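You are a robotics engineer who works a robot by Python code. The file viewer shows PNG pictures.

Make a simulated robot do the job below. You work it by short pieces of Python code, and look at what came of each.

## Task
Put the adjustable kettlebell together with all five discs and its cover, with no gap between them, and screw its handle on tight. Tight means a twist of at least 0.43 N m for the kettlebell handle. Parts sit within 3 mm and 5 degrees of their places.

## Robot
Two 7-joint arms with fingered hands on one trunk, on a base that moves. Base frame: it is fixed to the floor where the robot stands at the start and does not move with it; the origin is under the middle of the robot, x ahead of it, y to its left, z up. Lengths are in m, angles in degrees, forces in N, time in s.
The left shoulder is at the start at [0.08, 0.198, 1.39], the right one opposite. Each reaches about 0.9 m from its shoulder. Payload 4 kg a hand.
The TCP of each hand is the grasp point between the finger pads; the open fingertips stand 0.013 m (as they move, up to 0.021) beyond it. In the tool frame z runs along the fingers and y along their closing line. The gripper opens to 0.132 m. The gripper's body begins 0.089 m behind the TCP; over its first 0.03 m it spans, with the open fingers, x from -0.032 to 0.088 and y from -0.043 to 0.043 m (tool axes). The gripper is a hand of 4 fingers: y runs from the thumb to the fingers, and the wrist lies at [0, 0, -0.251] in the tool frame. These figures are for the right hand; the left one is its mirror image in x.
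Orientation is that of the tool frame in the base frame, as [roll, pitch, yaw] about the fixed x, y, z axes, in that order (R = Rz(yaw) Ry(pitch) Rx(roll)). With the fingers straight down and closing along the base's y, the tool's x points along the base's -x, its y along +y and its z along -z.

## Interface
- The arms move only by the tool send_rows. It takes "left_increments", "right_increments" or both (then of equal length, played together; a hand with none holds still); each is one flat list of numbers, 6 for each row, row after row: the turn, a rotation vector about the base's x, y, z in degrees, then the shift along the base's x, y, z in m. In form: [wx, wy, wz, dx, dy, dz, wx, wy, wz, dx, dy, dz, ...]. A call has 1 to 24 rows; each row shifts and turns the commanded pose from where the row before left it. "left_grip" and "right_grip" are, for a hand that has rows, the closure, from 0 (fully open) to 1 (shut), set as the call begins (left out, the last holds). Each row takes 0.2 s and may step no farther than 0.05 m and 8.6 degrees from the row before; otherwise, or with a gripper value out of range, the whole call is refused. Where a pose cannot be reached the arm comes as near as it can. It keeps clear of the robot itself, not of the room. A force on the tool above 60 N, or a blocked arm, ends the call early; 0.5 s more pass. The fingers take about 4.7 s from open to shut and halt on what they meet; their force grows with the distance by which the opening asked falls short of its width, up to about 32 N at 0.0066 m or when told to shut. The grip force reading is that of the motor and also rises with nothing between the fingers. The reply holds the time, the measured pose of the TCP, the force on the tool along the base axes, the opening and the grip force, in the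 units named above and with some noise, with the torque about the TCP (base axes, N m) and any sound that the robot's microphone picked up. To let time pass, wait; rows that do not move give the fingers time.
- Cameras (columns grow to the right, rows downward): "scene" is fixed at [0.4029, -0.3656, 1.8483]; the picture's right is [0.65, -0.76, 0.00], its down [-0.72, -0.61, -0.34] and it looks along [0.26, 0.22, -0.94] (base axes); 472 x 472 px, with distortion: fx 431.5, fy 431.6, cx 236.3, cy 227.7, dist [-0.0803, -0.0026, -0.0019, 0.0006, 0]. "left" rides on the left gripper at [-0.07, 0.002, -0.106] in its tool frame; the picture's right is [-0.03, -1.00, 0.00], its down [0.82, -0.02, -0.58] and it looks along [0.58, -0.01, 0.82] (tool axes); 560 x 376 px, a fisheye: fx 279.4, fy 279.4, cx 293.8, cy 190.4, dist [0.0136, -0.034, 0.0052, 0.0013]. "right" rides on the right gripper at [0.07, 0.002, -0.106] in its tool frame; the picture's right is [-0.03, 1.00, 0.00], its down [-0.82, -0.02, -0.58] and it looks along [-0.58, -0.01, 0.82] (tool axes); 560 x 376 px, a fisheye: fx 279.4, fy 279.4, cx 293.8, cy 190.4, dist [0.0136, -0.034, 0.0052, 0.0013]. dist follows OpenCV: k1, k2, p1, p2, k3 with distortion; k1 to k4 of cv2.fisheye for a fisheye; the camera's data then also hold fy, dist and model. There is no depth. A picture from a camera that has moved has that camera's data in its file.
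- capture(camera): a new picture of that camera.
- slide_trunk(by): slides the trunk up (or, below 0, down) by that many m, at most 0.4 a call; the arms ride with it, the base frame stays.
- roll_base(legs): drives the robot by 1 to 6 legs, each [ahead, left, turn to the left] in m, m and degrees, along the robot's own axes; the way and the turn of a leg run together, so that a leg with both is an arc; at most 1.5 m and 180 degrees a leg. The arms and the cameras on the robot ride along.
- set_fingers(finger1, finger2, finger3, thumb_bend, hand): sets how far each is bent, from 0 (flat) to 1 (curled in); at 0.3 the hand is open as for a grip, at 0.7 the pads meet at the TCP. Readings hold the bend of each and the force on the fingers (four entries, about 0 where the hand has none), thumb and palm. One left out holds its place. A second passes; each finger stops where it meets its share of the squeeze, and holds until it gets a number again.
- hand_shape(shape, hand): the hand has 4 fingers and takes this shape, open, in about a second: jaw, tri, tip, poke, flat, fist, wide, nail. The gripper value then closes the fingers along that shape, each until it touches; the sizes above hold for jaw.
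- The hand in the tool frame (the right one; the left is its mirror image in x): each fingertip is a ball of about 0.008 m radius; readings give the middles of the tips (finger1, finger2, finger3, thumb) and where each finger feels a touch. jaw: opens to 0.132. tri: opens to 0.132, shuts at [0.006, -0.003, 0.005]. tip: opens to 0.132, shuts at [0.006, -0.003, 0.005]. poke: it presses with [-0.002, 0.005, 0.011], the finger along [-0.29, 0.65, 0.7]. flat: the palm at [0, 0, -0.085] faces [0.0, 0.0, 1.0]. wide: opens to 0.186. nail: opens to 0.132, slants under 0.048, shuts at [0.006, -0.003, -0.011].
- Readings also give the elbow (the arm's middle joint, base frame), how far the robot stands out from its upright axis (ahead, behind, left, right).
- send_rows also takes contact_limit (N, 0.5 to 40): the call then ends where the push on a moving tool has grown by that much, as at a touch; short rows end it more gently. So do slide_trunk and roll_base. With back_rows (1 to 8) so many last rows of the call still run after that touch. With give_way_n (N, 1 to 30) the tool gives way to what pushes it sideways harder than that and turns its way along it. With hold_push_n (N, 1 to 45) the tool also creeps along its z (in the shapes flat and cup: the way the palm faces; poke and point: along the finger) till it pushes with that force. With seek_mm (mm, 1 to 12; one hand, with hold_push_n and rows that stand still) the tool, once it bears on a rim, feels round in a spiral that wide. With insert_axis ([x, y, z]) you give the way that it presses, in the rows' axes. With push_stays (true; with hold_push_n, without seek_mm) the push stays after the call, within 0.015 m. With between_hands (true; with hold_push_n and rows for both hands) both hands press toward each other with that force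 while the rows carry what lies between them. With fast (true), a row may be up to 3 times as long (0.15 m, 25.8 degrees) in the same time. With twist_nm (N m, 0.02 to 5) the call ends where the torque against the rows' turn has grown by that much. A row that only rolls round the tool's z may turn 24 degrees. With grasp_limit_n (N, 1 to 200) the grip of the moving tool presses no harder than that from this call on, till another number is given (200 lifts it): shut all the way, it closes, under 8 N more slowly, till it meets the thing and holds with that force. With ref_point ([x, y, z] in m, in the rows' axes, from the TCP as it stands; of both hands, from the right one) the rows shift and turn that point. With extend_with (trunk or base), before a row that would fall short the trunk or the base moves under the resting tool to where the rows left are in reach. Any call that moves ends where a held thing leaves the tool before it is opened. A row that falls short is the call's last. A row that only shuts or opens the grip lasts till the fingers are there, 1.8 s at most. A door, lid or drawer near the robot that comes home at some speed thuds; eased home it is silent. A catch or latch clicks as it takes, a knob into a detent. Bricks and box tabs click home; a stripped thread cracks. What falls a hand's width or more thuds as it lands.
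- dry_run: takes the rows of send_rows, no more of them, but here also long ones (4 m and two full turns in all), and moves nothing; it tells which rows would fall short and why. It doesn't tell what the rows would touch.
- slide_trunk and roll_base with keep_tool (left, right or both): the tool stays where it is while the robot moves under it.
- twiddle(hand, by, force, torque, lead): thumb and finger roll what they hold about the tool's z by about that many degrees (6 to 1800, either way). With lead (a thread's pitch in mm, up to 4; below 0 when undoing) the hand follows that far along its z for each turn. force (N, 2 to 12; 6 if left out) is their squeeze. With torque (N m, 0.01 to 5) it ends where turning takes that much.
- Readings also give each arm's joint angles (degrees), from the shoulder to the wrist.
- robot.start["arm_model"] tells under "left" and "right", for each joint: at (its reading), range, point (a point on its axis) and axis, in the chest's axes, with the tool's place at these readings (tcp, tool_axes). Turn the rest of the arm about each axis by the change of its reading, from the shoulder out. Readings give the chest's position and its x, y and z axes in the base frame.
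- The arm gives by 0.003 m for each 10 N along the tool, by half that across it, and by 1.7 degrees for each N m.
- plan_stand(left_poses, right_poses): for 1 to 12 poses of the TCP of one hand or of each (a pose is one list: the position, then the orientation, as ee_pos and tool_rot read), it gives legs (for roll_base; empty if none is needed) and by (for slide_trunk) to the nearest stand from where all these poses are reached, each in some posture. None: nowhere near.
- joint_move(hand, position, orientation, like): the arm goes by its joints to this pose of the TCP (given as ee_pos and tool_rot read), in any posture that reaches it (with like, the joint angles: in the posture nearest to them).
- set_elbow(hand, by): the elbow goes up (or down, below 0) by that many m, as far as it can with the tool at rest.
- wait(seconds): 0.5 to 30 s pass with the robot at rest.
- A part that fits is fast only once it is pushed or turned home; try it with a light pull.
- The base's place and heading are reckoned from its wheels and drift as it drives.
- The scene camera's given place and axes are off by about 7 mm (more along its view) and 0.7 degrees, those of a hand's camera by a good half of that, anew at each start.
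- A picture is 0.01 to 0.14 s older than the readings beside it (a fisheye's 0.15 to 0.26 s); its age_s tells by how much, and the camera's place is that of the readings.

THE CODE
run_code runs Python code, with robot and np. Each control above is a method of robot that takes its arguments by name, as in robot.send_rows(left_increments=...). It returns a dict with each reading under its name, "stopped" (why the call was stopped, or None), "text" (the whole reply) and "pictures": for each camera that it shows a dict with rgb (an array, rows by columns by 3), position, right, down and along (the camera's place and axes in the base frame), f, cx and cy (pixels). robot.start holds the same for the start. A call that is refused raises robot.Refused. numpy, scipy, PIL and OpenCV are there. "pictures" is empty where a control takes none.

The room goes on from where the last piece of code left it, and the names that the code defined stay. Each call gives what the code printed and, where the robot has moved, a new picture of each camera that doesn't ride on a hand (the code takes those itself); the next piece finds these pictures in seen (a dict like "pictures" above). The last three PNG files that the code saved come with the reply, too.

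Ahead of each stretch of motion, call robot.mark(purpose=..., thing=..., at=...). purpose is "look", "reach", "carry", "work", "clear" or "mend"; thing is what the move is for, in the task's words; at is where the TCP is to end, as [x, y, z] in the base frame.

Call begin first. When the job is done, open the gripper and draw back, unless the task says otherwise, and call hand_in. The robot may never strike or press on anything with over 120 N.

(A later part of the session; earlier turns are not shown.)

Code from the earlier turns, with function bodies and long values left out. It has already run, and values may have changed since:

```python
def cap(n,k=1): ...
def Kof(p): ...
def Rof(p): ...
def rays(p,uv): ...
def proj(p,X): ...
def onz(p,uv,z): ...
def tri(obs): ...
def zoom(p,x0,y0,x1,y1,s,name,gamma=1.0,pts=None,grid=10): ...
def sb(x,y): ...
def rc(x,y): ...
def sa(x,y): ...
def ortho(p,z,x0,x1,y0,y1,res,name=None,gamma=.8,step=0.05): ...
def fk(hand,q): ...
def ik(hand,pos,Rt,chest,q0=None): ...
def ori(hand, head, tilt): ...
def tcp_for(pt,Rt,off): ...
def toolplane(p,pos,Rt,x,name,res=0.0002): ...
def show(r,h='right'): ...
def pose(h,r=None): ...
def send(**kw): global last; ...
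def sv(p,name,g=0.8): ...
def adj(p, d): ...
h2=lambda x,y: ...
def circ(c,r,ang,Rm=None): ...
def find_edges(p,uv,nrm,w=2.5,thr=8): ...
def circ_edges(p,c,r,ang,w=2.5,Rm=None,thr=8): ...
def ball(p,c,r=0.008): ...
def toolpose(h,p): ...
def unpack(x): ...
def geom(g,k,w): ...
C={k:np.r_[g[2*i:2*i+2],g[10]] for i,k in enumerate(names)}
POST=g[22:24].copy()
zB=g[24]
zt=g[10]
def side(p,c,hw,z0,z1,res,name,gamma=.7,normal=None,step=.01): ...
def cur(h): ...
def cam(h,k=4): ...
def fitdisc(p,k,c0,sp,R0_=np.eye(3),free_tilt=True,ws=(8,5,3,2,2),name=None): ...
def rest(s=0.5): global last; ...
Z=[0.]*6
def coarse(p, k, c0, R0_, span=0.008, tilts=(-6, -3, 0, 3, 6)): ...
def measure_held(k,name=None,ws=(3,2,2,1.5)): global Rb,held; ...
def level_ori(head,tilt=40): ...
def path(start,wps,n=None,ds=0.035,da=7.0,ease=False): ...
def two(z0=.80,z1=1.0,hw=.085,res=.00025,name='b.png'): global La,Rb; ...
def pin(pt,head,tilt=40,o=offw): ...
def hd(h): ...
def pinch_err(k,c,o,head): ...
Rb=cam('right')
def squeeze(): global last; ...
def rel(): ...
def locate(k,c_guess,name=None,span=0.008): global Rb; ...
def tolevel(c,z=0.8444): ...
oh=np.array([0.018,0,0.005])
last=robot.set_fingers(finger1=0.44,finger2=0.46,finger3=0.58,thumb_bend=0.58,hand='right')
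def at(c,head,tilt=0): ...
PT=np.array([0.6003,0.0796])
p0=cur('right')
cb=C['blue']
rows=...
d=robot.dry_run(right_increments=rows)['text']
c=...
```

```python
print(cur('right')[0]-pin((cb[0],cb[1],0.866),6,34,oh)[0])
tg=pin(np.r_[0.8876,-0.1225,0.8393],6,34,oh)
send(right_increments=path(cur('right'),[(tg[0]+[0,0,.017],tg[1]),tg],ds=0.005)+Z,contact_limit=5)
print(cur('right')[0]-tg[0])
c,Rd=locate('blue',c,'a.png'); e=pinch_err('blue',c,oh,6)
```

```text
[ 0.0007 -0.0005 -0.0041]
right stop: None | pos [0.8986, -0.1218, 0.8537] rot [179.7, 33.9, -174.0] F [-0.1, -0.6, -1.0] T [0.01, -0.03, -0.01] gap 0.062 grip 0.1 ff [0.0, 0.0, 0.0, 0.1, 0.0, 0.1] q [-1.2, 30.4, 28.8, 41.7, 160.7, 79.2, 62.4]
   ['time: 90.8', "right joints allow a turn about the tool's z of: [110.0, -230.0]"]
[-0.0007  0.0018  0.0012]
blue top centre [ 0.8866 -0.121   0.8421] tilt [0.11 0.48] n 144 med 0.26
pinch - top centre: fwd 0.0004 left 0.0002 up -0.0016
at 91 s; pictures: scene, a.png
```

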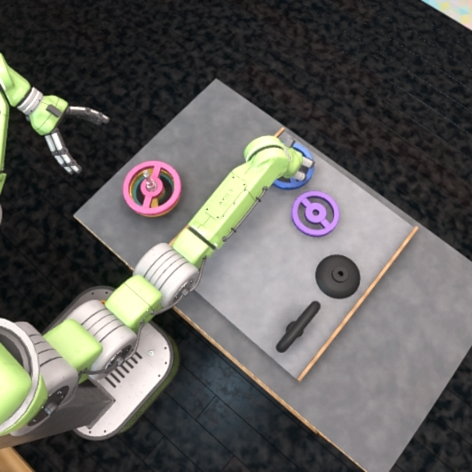

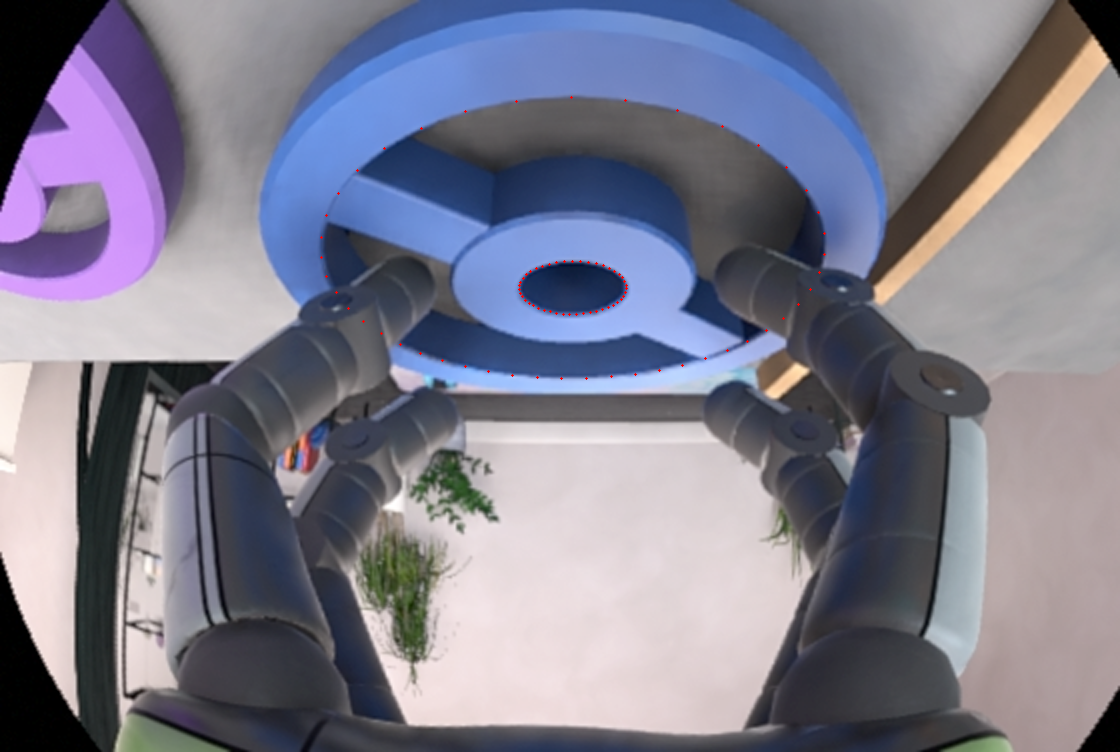

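```python
send(right_increments=[0,0,0,0,-0.0003,-0.0012]+Z*2)
c,Rd=locate('blue',(0.8876,-0.1225,0.8444)); e=pinch_err('blue',c,oh,6)
if abs(e@hd(6))<0.0013 and e[2]<-0.0043:
    send(right_increments=Z*2,right_grip=1.0)
    pos,Rt_=cur('right'); held=(Rt_.T@(c-pos),Rt_.T)
    c,Rd=measure_held('blue','a.png'); rel()
```

```text
right stop: None | pos [0.8988, -0.1219, 0.8538] rot [179.7, 34.1, -174.0] F [0.7, -0.8, 0.6] T [0.06, 0.02, -0.02] gap 0.062 grip 0.1 ff [0.9, 0.0, 0.0, 0.0, 0.1, 0.1] q [-1.2, 30.6, 28.5, 41.6, 160.9, 78.8, 62.5]
   ['time: 91.5', "right joints allow a turn about the tool's z of: [110.0, -230.0]"]
blue top centre [ 0.8864 -0.1226  0.8456] tilt [-0.05  0.57] n 143 med 0.31
pinch - top centre: fwd 0.0010 left 0.0002 up -0.0058
right stop: None | pos [0.8985, -0.1215, 0.8536] rot [179.7, 34.1, -173.9] F [0.5, 1.9, 1.3] T [0.02, 0.03, -0.02] gap 0.0319 grip 14.5 ff [13.7, 0.1, 0.0, 0.0, 11.8, 0.1] q [-1.2, 30.5, 28.5, 41.6, 160.9, 78.8, 62.5]
   ['time: 95.3', "right joints allow a turn about the tool's z of: [110.0, -230.0]"]
blue top centre [ 0.8861 -0.1227  0.846 ] tilt [0.03 0.71] n 135 med 0.32
  in tool [ 0.0154 -0.0006 -0.0008] moved [ 0.     -0.0001 -0.0004] axis [ 0.0124 -0.0006  0.9999]
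tips (fwd,left,up) [[0.0018, 0.0297, -0.0063], [0.03, 0.0063, 0.0155], [0.0301, -0.0045, 0.0155], [0.0013, -0.0315, -0.0069]]
touch (fwd,left,up) [[0.0011, 0.0268, -0.0065], [0.0005, -0.0267, -0.0069]]
at 95 s; pictures: scene, a.png
```

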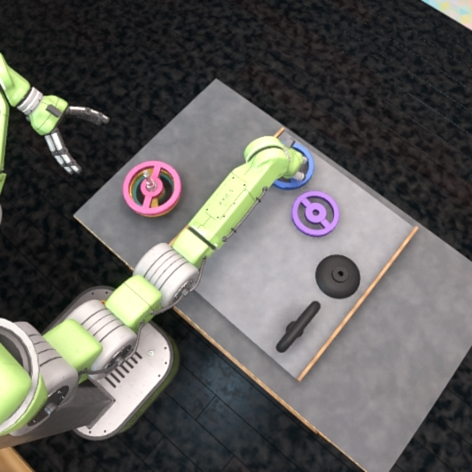

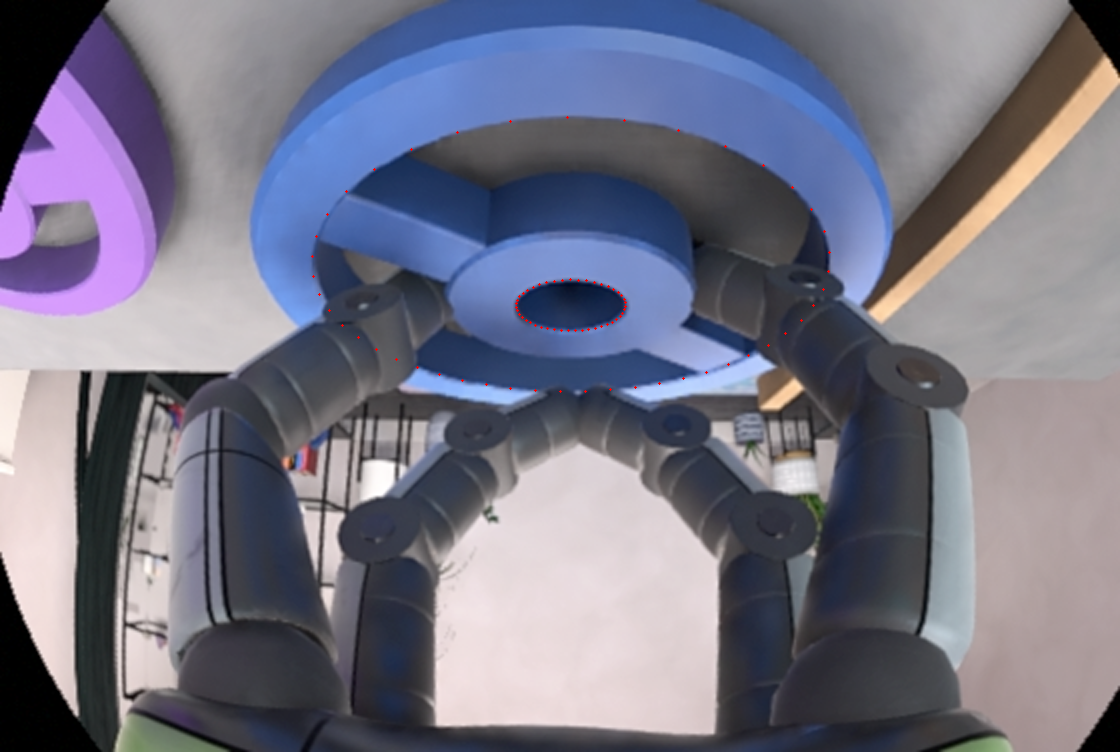

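```python
def at(c,head,tilt=34): R_=level_ori(head,tilt); return (tcp_for(c,R_,held[0]),R_)
robot.mark(purpose='carry',thing='blue disc',at=at(np.r_[PT,zB+.065],15)[0].tolist())
send(right_increments=[0,0,0,0,0,.003]+[0,0,0,0,0,.006]+[0,0,0,-0.002,0.0,.008]+[0,0,0,-0.003,0.001,.005]+Z*2)
h0=held[0].copy(); c,Rd=measure_held('blue','a.png'); rel()
ff=last['right_finger forces']
rows=path(cur('right'),[at((0.84,-0.095,0.895),7),at((0.75,-0.03,0.955),10),at((0.67,0.03,0.99),13),at(np.r_[PT,0.987],15)],ds=.026,da=5,ease=True)+Z*3
d=robot.dry_run(right_increments=rows)['text']; print(len(rows)/6,d)
if d.startswith('every') and np.linalg.norm(held[0]-h0)<0.0015 and min(ff[0],ff[4])>11:
    send(right_increments=rows)
    c,Rd=measure_held('blue','a.png'); rel(); two(z1=1.02)
```

```text
right stop: None | pos [0.893, -0.1213, 0.8773] rot [179.6, 34.1, -174.0] F [0.4, -0.1, -7.4] T [-0.03, -0.1, -0.01] gap 0.0315 grip 32.6 ff [28.6, 0.0, 0.0, 0.1, 28.5, 0.0] q [-1.2, 28.1, 32.4, 44.3, 158.9, 83.9, 60.9]
   ['time: 97.3', "right joints allow a turn about the tool's z of: [110.0, -230.0]"]
blue top centre [ 0.8809 -0.1222  0.8668] tilt [-0.59 -1.07] n 139 med 0.33
  in tool [ 0.0157 -0.0002 -0.    ] moved [0.0003 0.0004 0.0008] axis [0.0446 0.0148 0.9989]
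tips (fwd,left,up) [[0.0018, 0.0293, -0.0051], [0.0287, 0.0042, 0.0182], [0.0285, -0.0046, 0.0176], [0.0008, -0.0301, -0.0046]]
touch (fwd,left,up) [[0.0012, 0.0259, -0.0053], [0.0004, -0.0261, -0.0057]]
20.0 every row is in reach
right fingertips at the last pose, as now bent (base frame): [[0.595, 0.109, 0.982], [0.628, 0.091, 1.005], [0.631, 0.082, 1.004], [0.61, 0.05, 0.982]]
right stop: None | pos [0.6134, 0.0839, 0.997] rot [179.1, 36.7, -165.6] F [0.9, -0.3, -8.3] T [0.06, -0.11, -0.02] gap 0.0315 grip 31.9 ff [28.7, 0.0, 0.0, 0.0, 28.6, 0.0] q [-35.9, -21.3, 69.5, 87.8, 123.7, 125.6, 61.1]
   ['time: 102.2', "right joints allow a turn about the tool's z of: [130.0, -240.0]"]
blue top centre [0.5994 0.0794 0.9887] tilt [-0.53  0.13] n 135 med 0.23
  in tool [ 0.016  -0.0004 -0.0007] moved [ 0.0003 -0.0002 -0.0007] axis [0.0013 0.0125 0.9999]
tips (fwd,left,up) [[0.0025, 0.0295, -0.0052], [0.0292, 0.0044, 0.018], [0.0291, -0.0044, 0.0173], [0.0014, -0.0299, -0.0052]]
touch (fwd,left,up) [[0.0015, 0.0272, -0.0049], [0.002, -0.0253, -0.0055]]
at 102 s; pictures: scene, a.png, b.png
```

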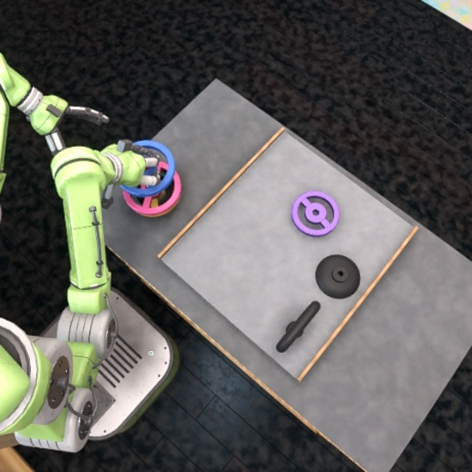

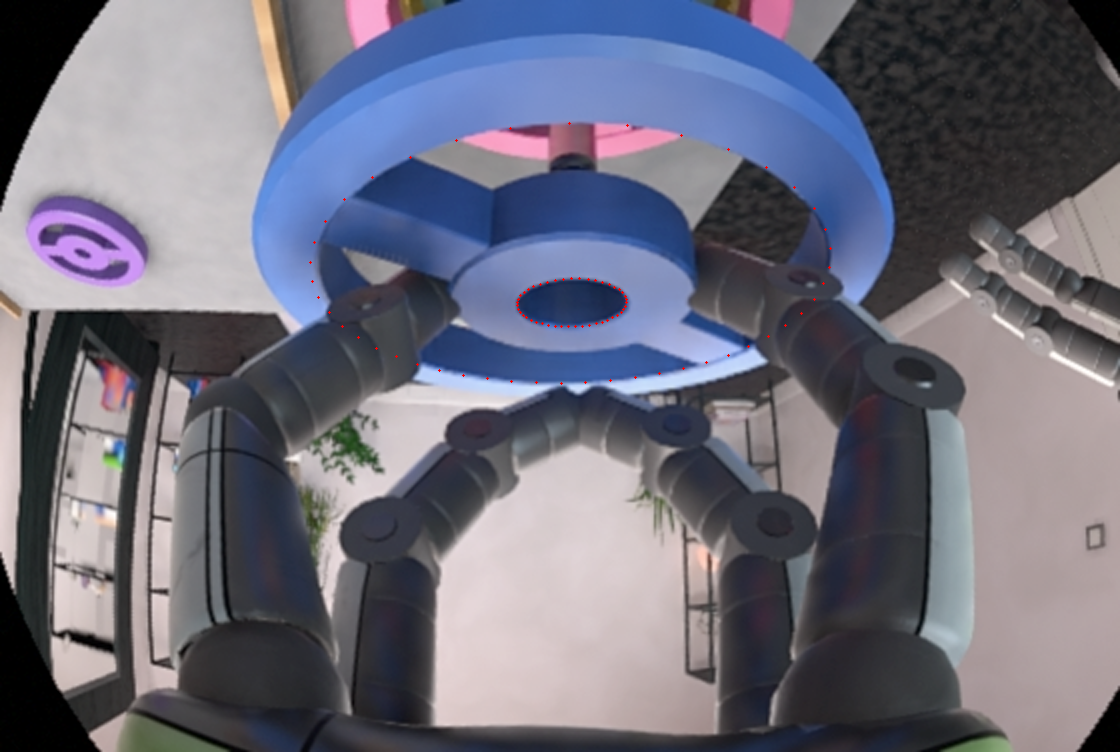

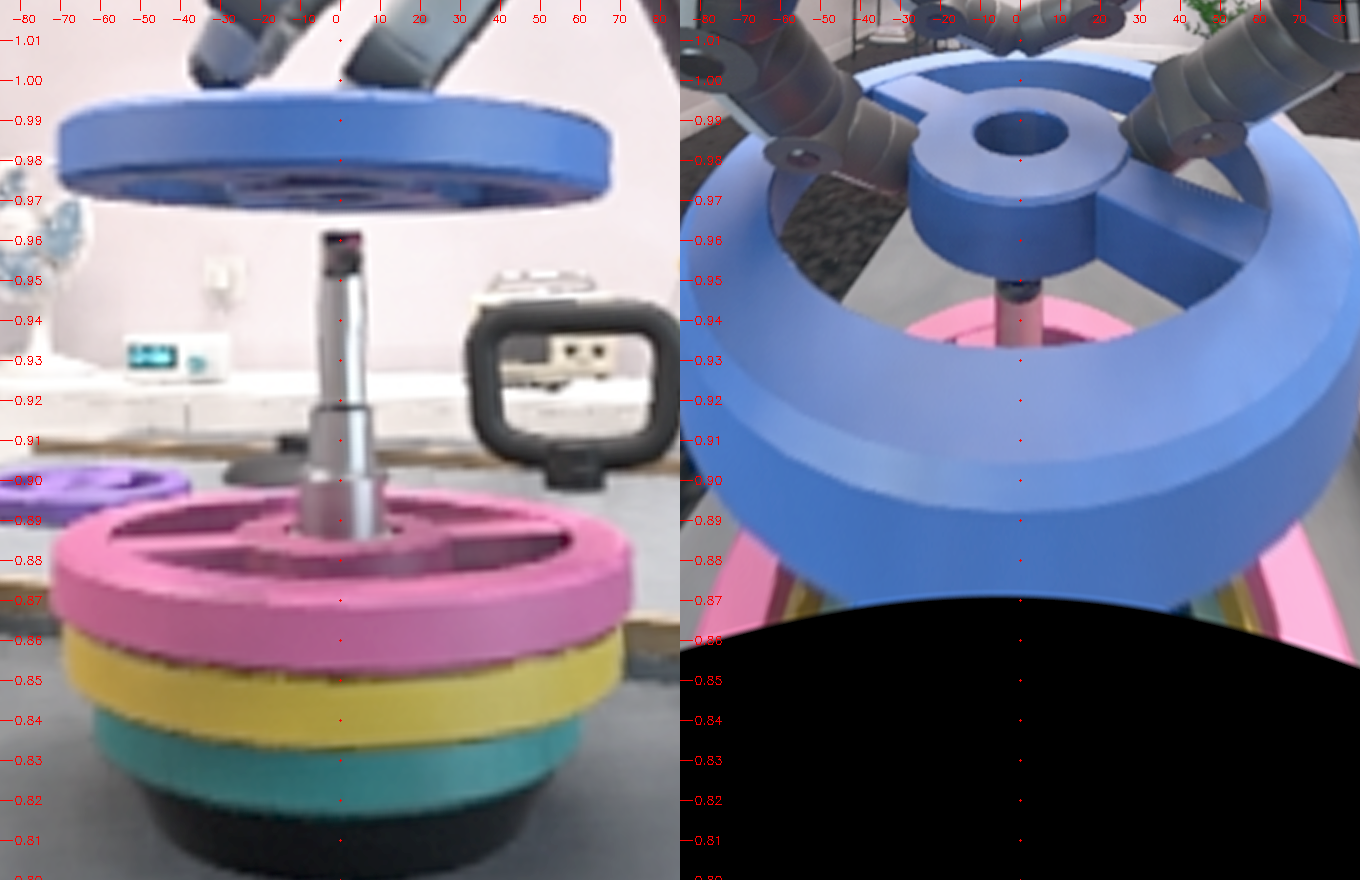

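```python
p0=cur('right')
rows=path(p0,[(p0[0]+[-0.0008,0,-0.025],p0[1]),(p0[0]+[-0.0008,0,-0.061],p0[1])],ds=.015,ease=True)+Z*2
send(right_increments=rows)
c,Rd=measure_held('blue'); two()
```

```text
right stop: None | pos [0.6124, 0.0833, 0.9355] rot [179.1, 36.7, -165.6] F [-0.1, 0.1, -8.1] T [0.01, -0.09, 0.0] gap 0.0315 grip 31.8 ff [28.8, 0.0, 0.0, 0.0, 28.9, 0.1] q [-35.9, -22.8, 58.9, 92.3, 130.4, 114.1, 69.3]
   ['time: 104.5', "right joints allow a turn about the tool's z of: [110.0, -250.0]"]
blue top centre [0.6006 0.079  0.9261] tilt [0.25 0.05] n 121 med 0.25
  in tool [ 0.0158 -0.0003 -0.0005] moved [-0.0002  0.0002  0.0002] axis [0.0032 0.0056 1.    ]
at 104 s; pictures: scene, b.png
```

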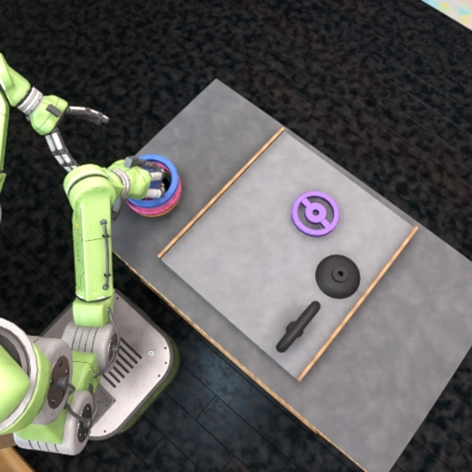

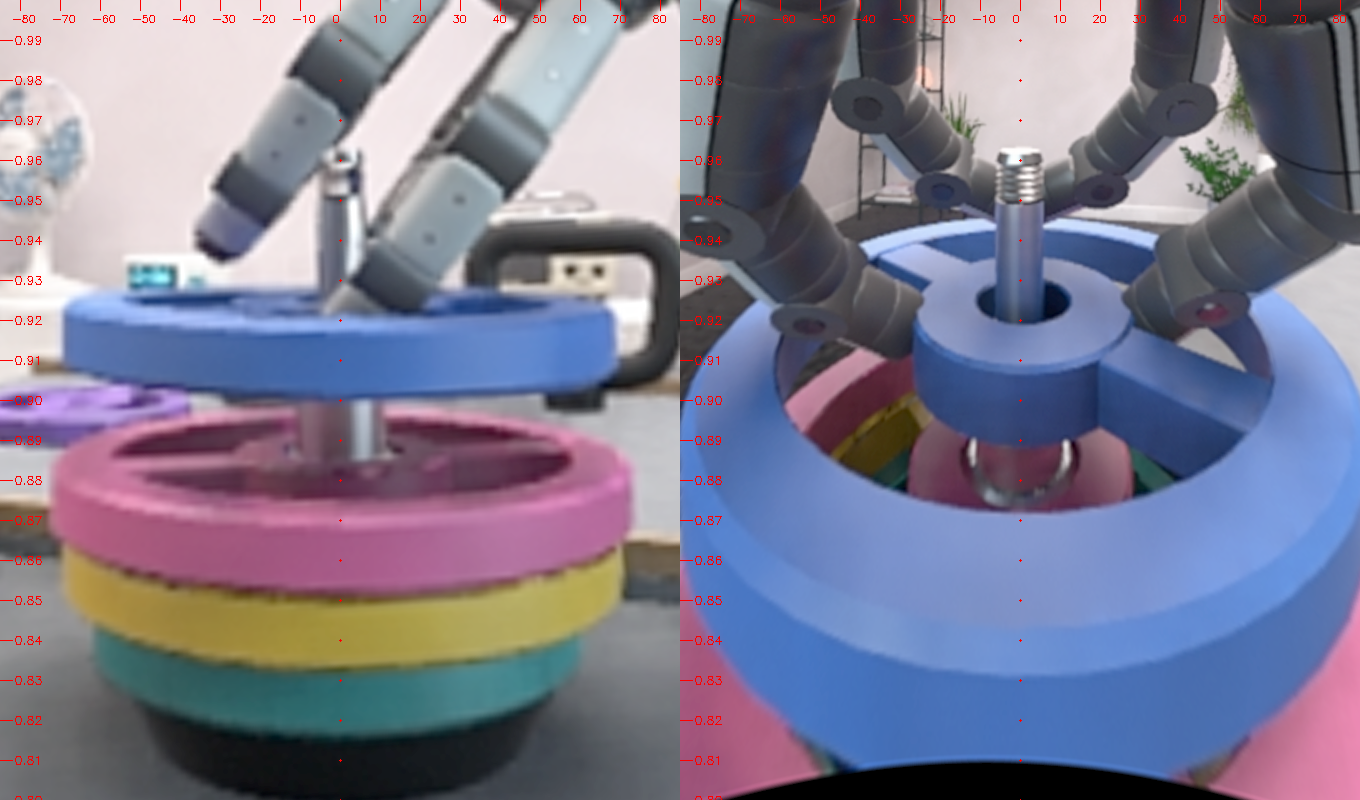

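```python
send(right_increments=[0,0,0,-0.0008,0.0006,-0.003]+[0,0,0,0,0,-0.004]*4+[0,0,0,0,0,-0.002]*2+[0,0,0,0,0,-0.001]*2,contact_limit=6)
rest(); print(last['right_mean force'])
c,Rd=measure_held('blue'); two()
```

```text
right stop: stopped in row 9 (right hand): the force on the tool changed by as much as was asked; the commanded pose now lies on the row's line, as far along as the tool got | pos [0.6099, 0.0826, 0.9143] rot [179.2, 36.7, -165.6] F [0.9, 0.6, -6.5] T [0.02, -0.05, 0.0] gap 0.0316 grip 32.7 ff [29.0, 0.0, 0.1, 0.1, 29.8, 0.1] q [-36.2, -23.0, 55.4, 92.9, 132.3, 110.0, 72.2]
   ['time: 107.0', "right joints allow a turn about the tool's z of: [100.0, -250.0]", "stopped in row 9 (right hand): the force on the tool changed by as much as was asked; the commanded pose now lies on the row's line, as far along as the tool got"]
[-0.13, -0.29, -5.69]
blue top centre [0.599  0.081  0.9054] tilt [0.26 0.34] n 98 med 0.28
  in tool [ 0.0155 -0.0003 -0.0003] moved [-0.0003 -0.      0.0002] axis [0.0073 0.0031 1.    ]
at 108 s; pictures: scene, b.png
```

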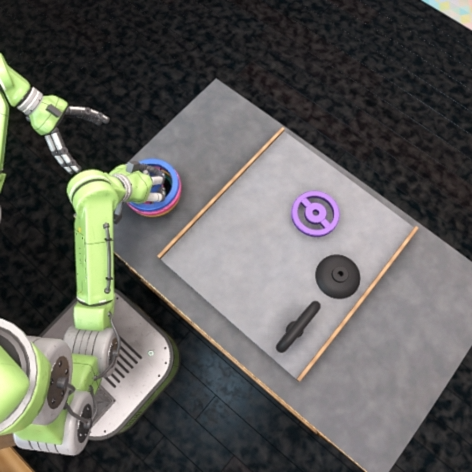

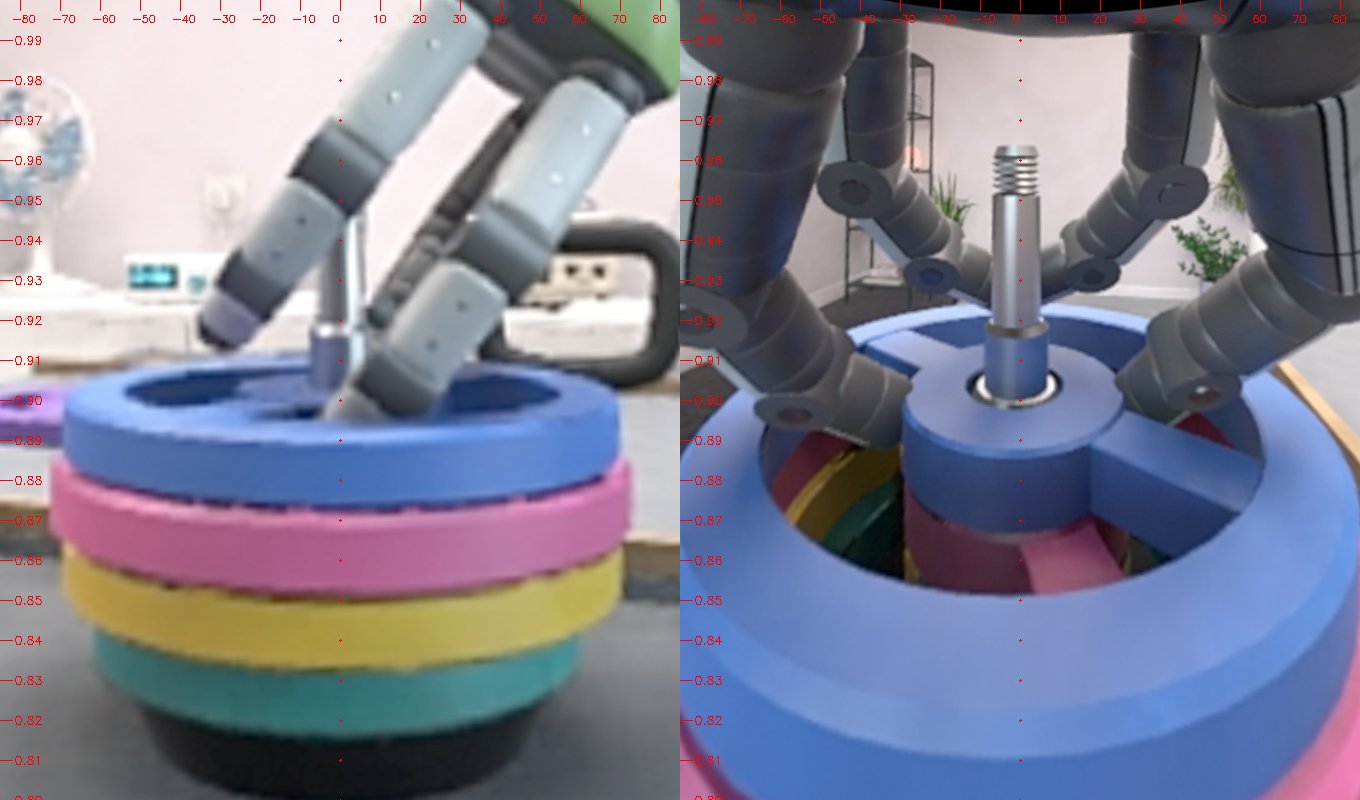

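```python
robot.mark(purpose='clear',thing='blue disc',at=[0.61,0.08,0.995])
send(right_increments=Z,right_grip=1-0.064/0.186); rel()
p0=cur('right'); cu=C['purple']
rows=path(p0,[(p0[0]+[0,0,0.035],p0[1]),(p0[0]+[0.008,-0.004,0.082],ori('right',14,36)),((0.69,-0.04,0.995),ori('right',3,36)),pin((0.80,-0.225,0.915),-13,36,oh),pin((cu[0],cu[1],0.87),-15,36,oh)],ds=.035,ease=True)+Z*2
d=robot.dry_run(right_increments=rows)['text']; print(len(rows)/6,d)
if d.startswith('every') and max(last['right_finger forces'])<2:
    send(right_increments=rows[:12])
    robot.mark(purpose='reach',thing='purple disc',at=pin((cu[0],cu[1],0.839),-15,36,oh)[0].tolist())
    send(right_increments=rows[12:],right_grip=1-0.134/0.186); print(last['right_fingertips'])
    c,Rd=locate('purple',cu,'a.png')
    La=cam('left'); side(La,POST,.1,.80,1.0,.0003,'b.png');
```

```text
right stop: None | pos [0.612, 0.083, 0.9122] rot [179.0, 36.4, -165.7] F [-0.3, 0.3, 0.4] T [0.0, 0.01, -0.01] gap 0.0585 grip 0.0 ff [0.1, 0.0, 0.1, 0.0, 0.1, 0.0] q [-36.0, -22.7, 55.3, 92.6, 132.7, 109.9, 72.2]
   ['time: 109.2', "right joints allow a turn about the tool's z of: [100.0, -250.0]"]
tips (fwd,left,up) [[0.0011, 0.0352, -0.0059], [0.03, 0.0344, 0.0156], [0.0307, -0.0339, 0.0157], [0.0011, -0.0385, -0.0063]]
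touch (fwd,left,up) []
19.0 every row is in reach
right fingertips at the last pose, as now bent (base frame): [[0.836, -0.231, 0.871], [0.861, -0.246, 0.894], [0.849, -0.289, 0.894], [0.819, -0.293, 0.871]]
right stop: None | pos [0.6104, 0.0846, 0.9467] rot [179.2, 36.5, -165.5] F [0.1, 0.6, -0.1] T [0.01, -0.02, 0.03] gap 0.0638 grip 0.1 ff [0.0, 0.0, 0.0, 0.1, 0.0, 0.0] q [-36.1, -22.1, 60.2, 92.0, 128.9, 116.8, 67.6]
   ['time: 110.2', "right joints allow a turn about the tool's z of: [110.0, -250.0]"]
right stop: None | pos [0.8396, -0.2628, 0.8845] rot [179.4, 36.2, 164.7] F [0.1, 0.6, -0.6] T [0.01, -0.01, 0.01] gap 0.1318 grip 0.0 ff [0.0, 0.1, 0.0, 0.0, 0.0, 0.1] q [8.9, 15.0, 38.0, 58.3, 150.2, 89.6, 69.7]
   ['time: 113.8', "right joints allow a turn about the tool's z of: [100.0, -240.0]"]
[[0.0177, 0.0758, 0.0058], [-0.0177, 0.075, 0.0044], [-0.0178, -0.0749, 0.0047], [0.0175, -0.0745, 0.0039]]
purple top centre [ 0.8259 -0.2587  0.8451] tilt [0.12 0.13] n 158 med 0.2
at 114 s; pictures: scene, a.png, b.png
```

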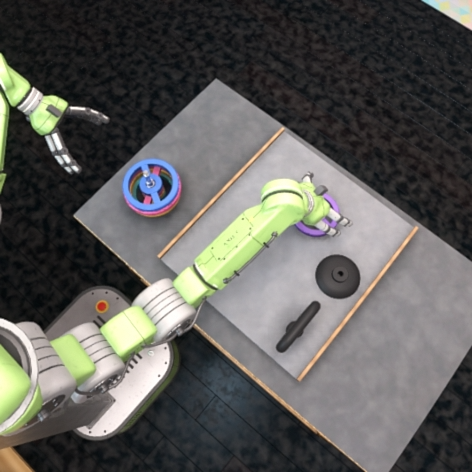

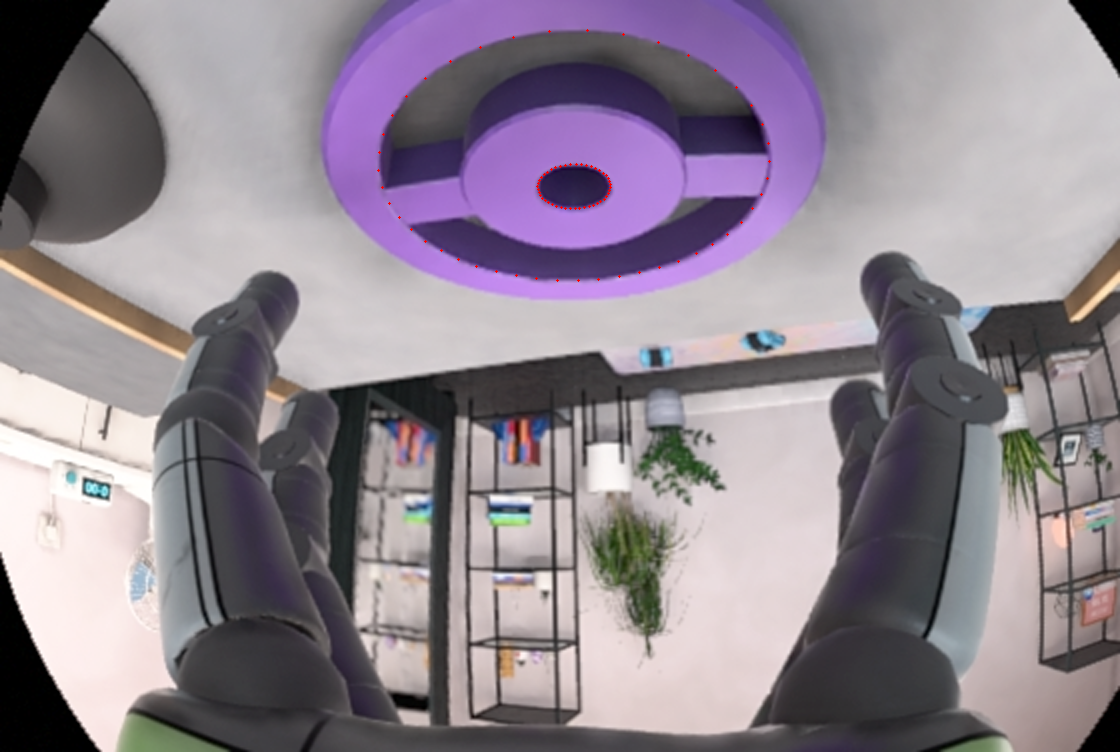

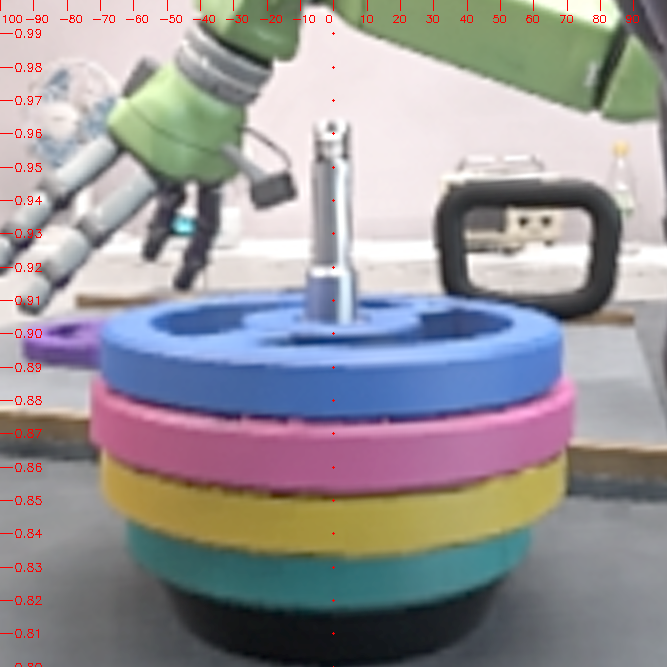

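```python
tg=pin(np.r_[0.8268,-0.259,0.8386],-15,36,oh)
send(right_increments=path(cur('right'),[(tg[0]+[0,0,.017],tg[1]),tg],ds=0.005)+Z*3,contact_limit=5)
print(cur('right')[0]-tg[0])
c,Rd=locate('purple',c,'a.png'); e=pinch_err('purple',c,oh,-15)
if -0.0005<e@hd(-15)<0.0018 and e[2]<-0.0048:
    send(right_increments=Z*2,right_grip=1.0,grasp_limit_n=18)
    pos,Rt_=cur('right'); held=(Rt_.T@(c-pos),Rt_.T)
    c,Rd=measure_held('purple','a.png'); rel()
```

```text
right stop: None | pos [0.8371, -0.2633, 0.8543] rot [180.0, 35.9, 165.0] F [0.1, 0.1, 0.0] T [0.03, 0.0, 0.01] gap 0.1318 grip 0.1 ff [0.1, 0.0, 0.0, 0.0, 0.0, 0.0] q [8.7, 14.7, 35.0, 57.6, 151.5, 84.9, 71.8]
   ['time: 116.0', "right joints allow a turn about the tool's z of: [100.0, -250.0]"]
[ 0.0003 -0.0006  0.0002]
purple top centre [ 0.8272 -0.2595  0.8447] tilt [0.06 0.14] n 158 med 0.22
pinch - top centre: fwd -0.0002 left -0.0001 up -0.0058
right stop: None | pos [0.8399, -0.2606, 0.8534] rot [179.9, 35.8, 165.0] F [-1.9, 0.2, -1.6] T [-0.02, -0.04, 0.02] gap 0.0606 grip 18.1 ff [19.2, 0.0, 0.1, 0.0, 20.0, 0.0] q [8.6, 14.9, 34.9, 57.4, 151.5, 84.7, 72.0]
   ['time: 122.4', "right joints allow a turn about the tool's z of: [100.0, -250.0]"]
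purple top centre [ 0.8292 -0.2538  0.8456] tilt [0.03 0.17] n 157 med 0.22
  in tool [ 0.0151  0.0048 -0.001 ] moved [-0.0009  0.006  -0.0005] axis [ 0.003  -0.0005  1.    ]
tips (fwd,left,up) [[0.0013, 0.064, -0.0066], [0.0298, 0.0003, 0.0142], [0.0302, -0.0094, 0.0147], [0.0016, -0.0634, -0.0067]]
touch (fwd,left,up) [[-0.0017, 0.0605, -0.0047], [0.0, -0.0581, -0.0044]]
at 122 s; pictures: scene, a.png
```

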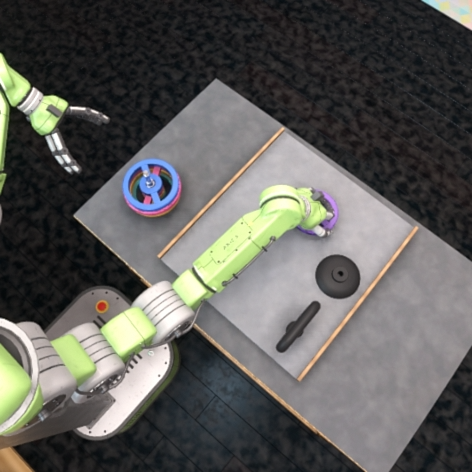

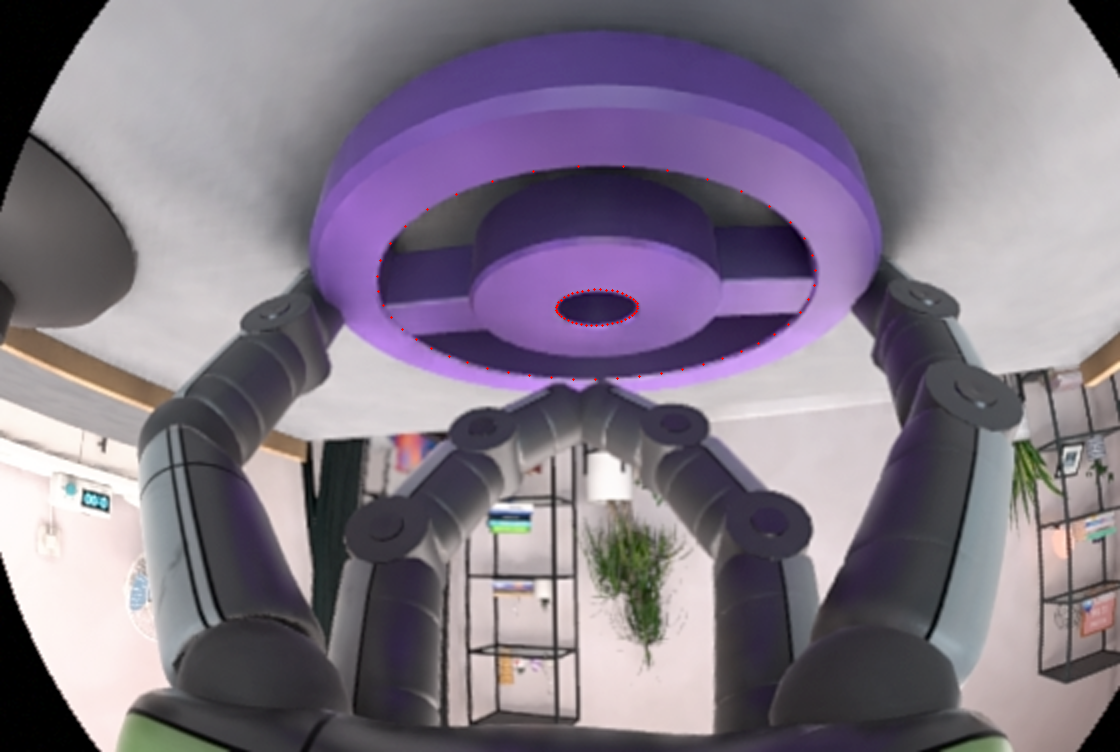

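```python
def at(c,head,tilt=36): R_=level_ori(head,tilt); return (tcp_for(c,R_,held[0]),R_)
PT=np.array([0.5995,0.0798])
robot.mark(purpose='carry',thing='purple disc',at=at(np.r_[PT,zB+.082],15)[0].tolist())
send(right_increments=[0,0,0,0,0,.002]+[0,0,0,0,0,.004]+[0,0,0,-0.001,0.001,.005]+[0,0,0,-0.001,0.002,.004]+Z*3)
h0=held[0].copy(); c,Rd=measure_held('purple','a.png'); rel()
ff=last['right_finger forces']
rows=path(cur('right'),[at((0.795,-0.21,0.885),-12),at((0.725,-0.09,0.95),0),at((0.66,0.01,0.988),9),at(np.r_[PT,0.985],15)],ds=.026,da=5,ease=True)+Z*3
d=robot.dry_run(right_increments=rows)['text']; print(len(rows)/6,d)
if d.startswith('every') and np.linalg.norm(held[0]-h0)<0.001 and min(ff[0],ff[4])>11:
    send(right_increments=rows)
    c,Rd=measure_held('purple','a.png'); rel(); two(z1=1.02)
```

```text
right stop: None | pos [0.8376, -0.2597, 0.8705] rot [180.0, 36.0, 165.1] F [0.5, -0.2, -7.3] T [-0.06, -0.08, -0.02] gap 0.0606 grip 18.6 ff [19.6, 0.1, 0.1, 0.0, 19.4, 0.1] q [8.3, 14.2, 37.0, 58.8, 150.0, 88.2, 70.8]
   ['time: 123.9', "right joints allow a turn about the tool's z of: [100.0, -250.0]"]
purple top centre [ 0.8266 -0.2501  0.8614] tilt [-0.44 -1.28] n 157 med 0.27
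  in tool [ 0.0152  0.005  -0.0007] moved [0.0002 0.0001 0.0003] axis [ 0.0317 -0.0056  0.9995]
tips (fwd,left,up) [[0.0014, 0.0638, -0.0062], [0.0293, 0.0001, 0.0155], [0.0297, -0.0096, 0.0159], [0.0017, -0.0636, -0.0063]]
touch (fwd,left,up) [[-0.0017, 0.0602, -0.0045], [-0.0003, -0.0596, -0.0044]]
22.0 every row is in reach
right fingertips at the last pose, as now bent (base frame): [[0.583, 0.141, 0.978], [0.627, 0.087, 1.0], [0.63, 0.077, 1.0], [0.616, 0.017, 0.978]]
right stop: None | pos [0.612, 0.0784, 0.9929] rot [179.7, 37.8, -165.3] F [-0.8, -0.6, -8.3] T [0.0, -0.1, -0.02] gap 0.0606 grip 18.5 ff [19.6, 0.0, 0.1, 0.1, 19.6, 0.0] q [-35.9, -21.4, 65.3, 92.3, 123.8, 124.1, 61.6]
   ['time: 129.5', "right joints allow a turn about the tool's z of: [120.0, -240.0]"]
purple top centre [0.5982 0.0794 0.9835] tilt [-0.02  0.32] n 148 med 0.34
  in tool [ 0.0153  0.005  -0.0014] moved [ 0.0001  0.     -0.0007] axis [ 0.003  -0.0028  1.    ]
tips (fwd,left,up) [[0.0019, 0.0638, -0.0068], [0.0297, 0.0001, 0.0151], [0.0301, -0.0096, 0.0156], [0.0022, -0.0636, -0.0068]]
touch (fwd,left,up) [[-0.0017, 0.06, -0.0044], [0.0006, -0.0587, -0.0052]]
at 130 s; pictures: scene, a.png, b.png
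```

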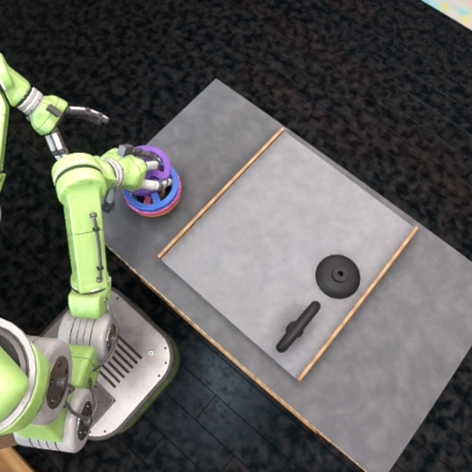

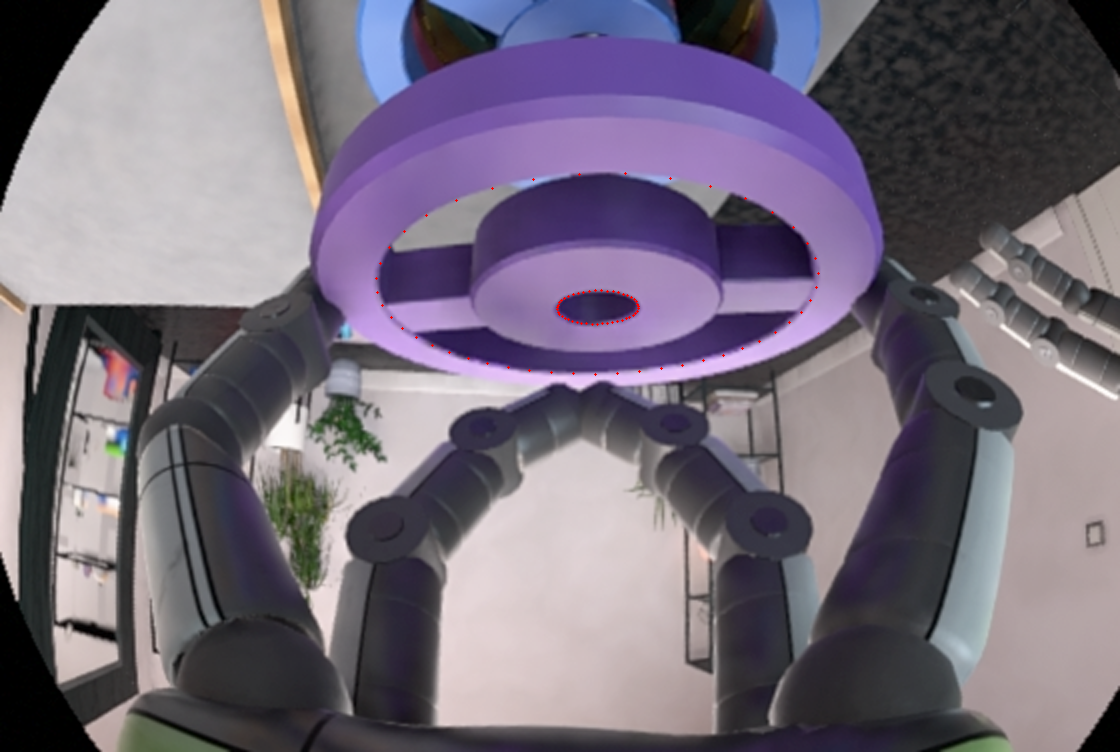

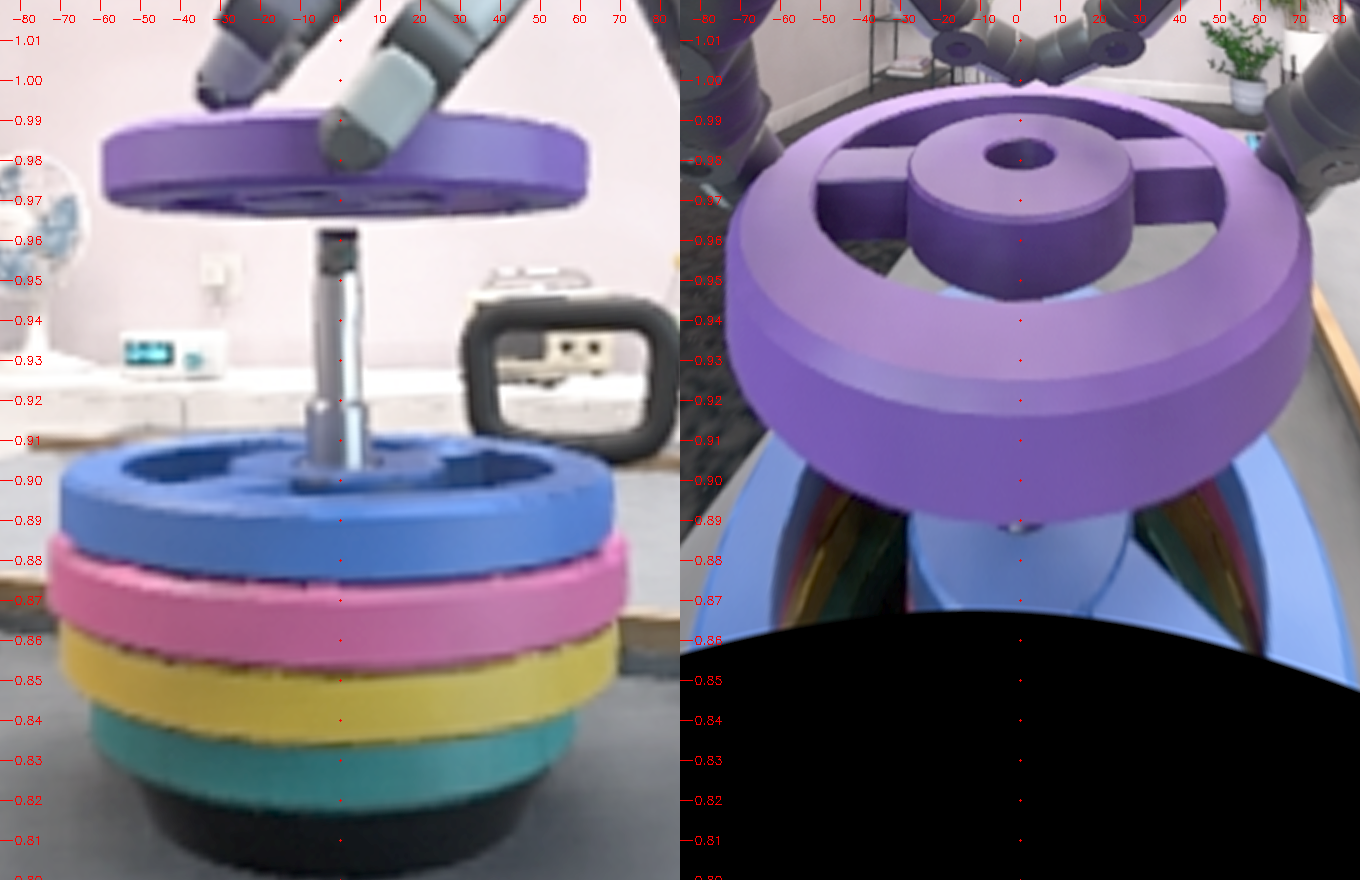

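```python
send(right_increments=[0,0,0,0.0012,0.0003,-0.002]+[0,0,0,0,0,-0.005]*8+Z*3,contact_limit=4)
c,Rd=measure_held('purple'); two()
```

```text
right stop: None | pos [0.6115, 0.0774, 0.9522] rot [179.7, 37.8, -165.3] F [-0.6, -1.0, -6.9] T [0.01, -0.09, -0.01] gap 0.0606 grip 18.3 ff [19.6, 0.0, 0.1, 0.0, 19.6, 0.0] q [-35.8, -22.3, 58.0, 95.1, 128.5, 116.2, 67.2]
   ['time: 132.4', "right joints allow a turn about the tool's z of: [110.0, -250.0]"]
purple top centre [0.5964 0.0781 0.9428] tilt [-0.02  0.06] n 133 med 0.26
  in tool [ 0.0154  0.005  -0.0017] moved [ 0.0001  0.     -0.0003] axis [ 0.005  -0.0004  1.    ]
at 132 s; pictures: scene, b.png
```

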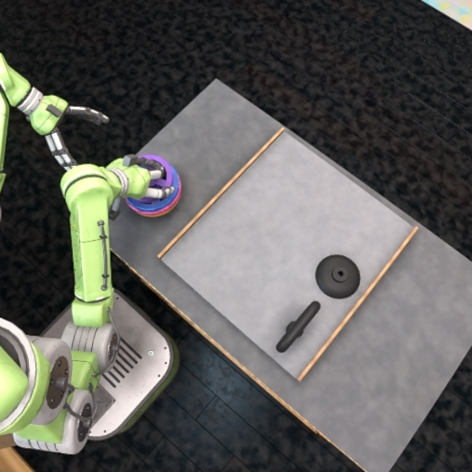

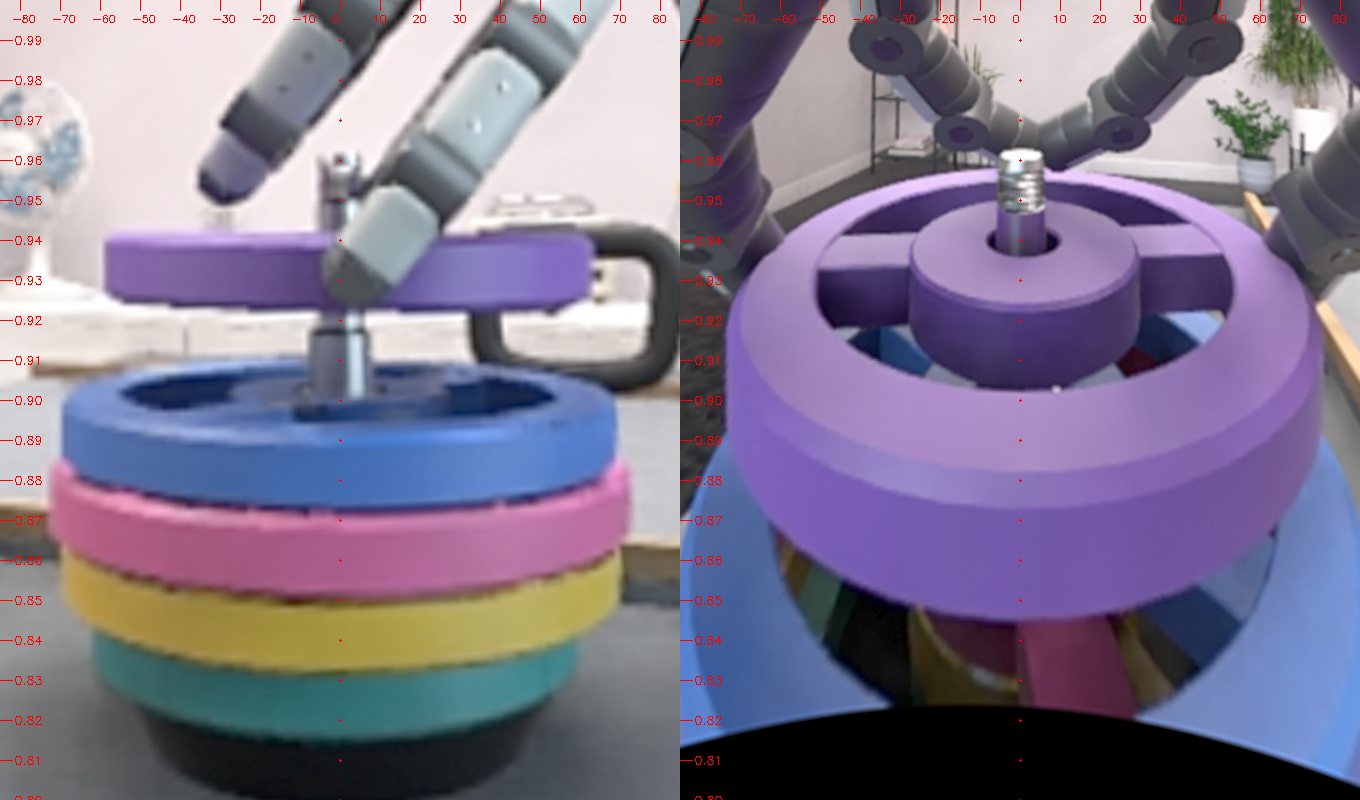

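```python
send(right_increments=[0,0,0,0.0017,0.001,-0.002]+[0,0,0,0,0,-0.002]+[0,0,0,0,0,-0.004]*4+[0,0,0,0,0,-0.002]+[0,0,0,0,0,-0.001]*3,contact_limit=6)
rest(); print(last['right_mean force'])
c,Rd=measure_held('purple'); two()
```

```text
right stop: None | pos [0.6136, 0.0776, 0.928] rot [179.6, 37.8, -165.4] F [-1.2, 1.0, -4.4] T [0.02, -0.03, -0.04] gap 0.0605 grip 17.9 ff [20.4, 0.1, 0.0, 0.0, 19.6, 0.1] q [-35.6, -22.0, 54.1, 95.4, 131.2, 111.3, 70.5]
   ['time: 134.9', "right joints allow a turn about the tool's z of: [110.0, -250.0]"]
[-1.42, -0.14, -3.36]
purple top centre [0.6006 0.0804 0.9191] tilt [-0.1  -0.26] n 115 med 0.33
  in tool [ 0.0148  0.0052 -0.0015] moved [-0.0006  0.0002  0.0003] axis [ 0.0024 -0.001   1.    ]
at 135 s; pictures: scene, b.png
```

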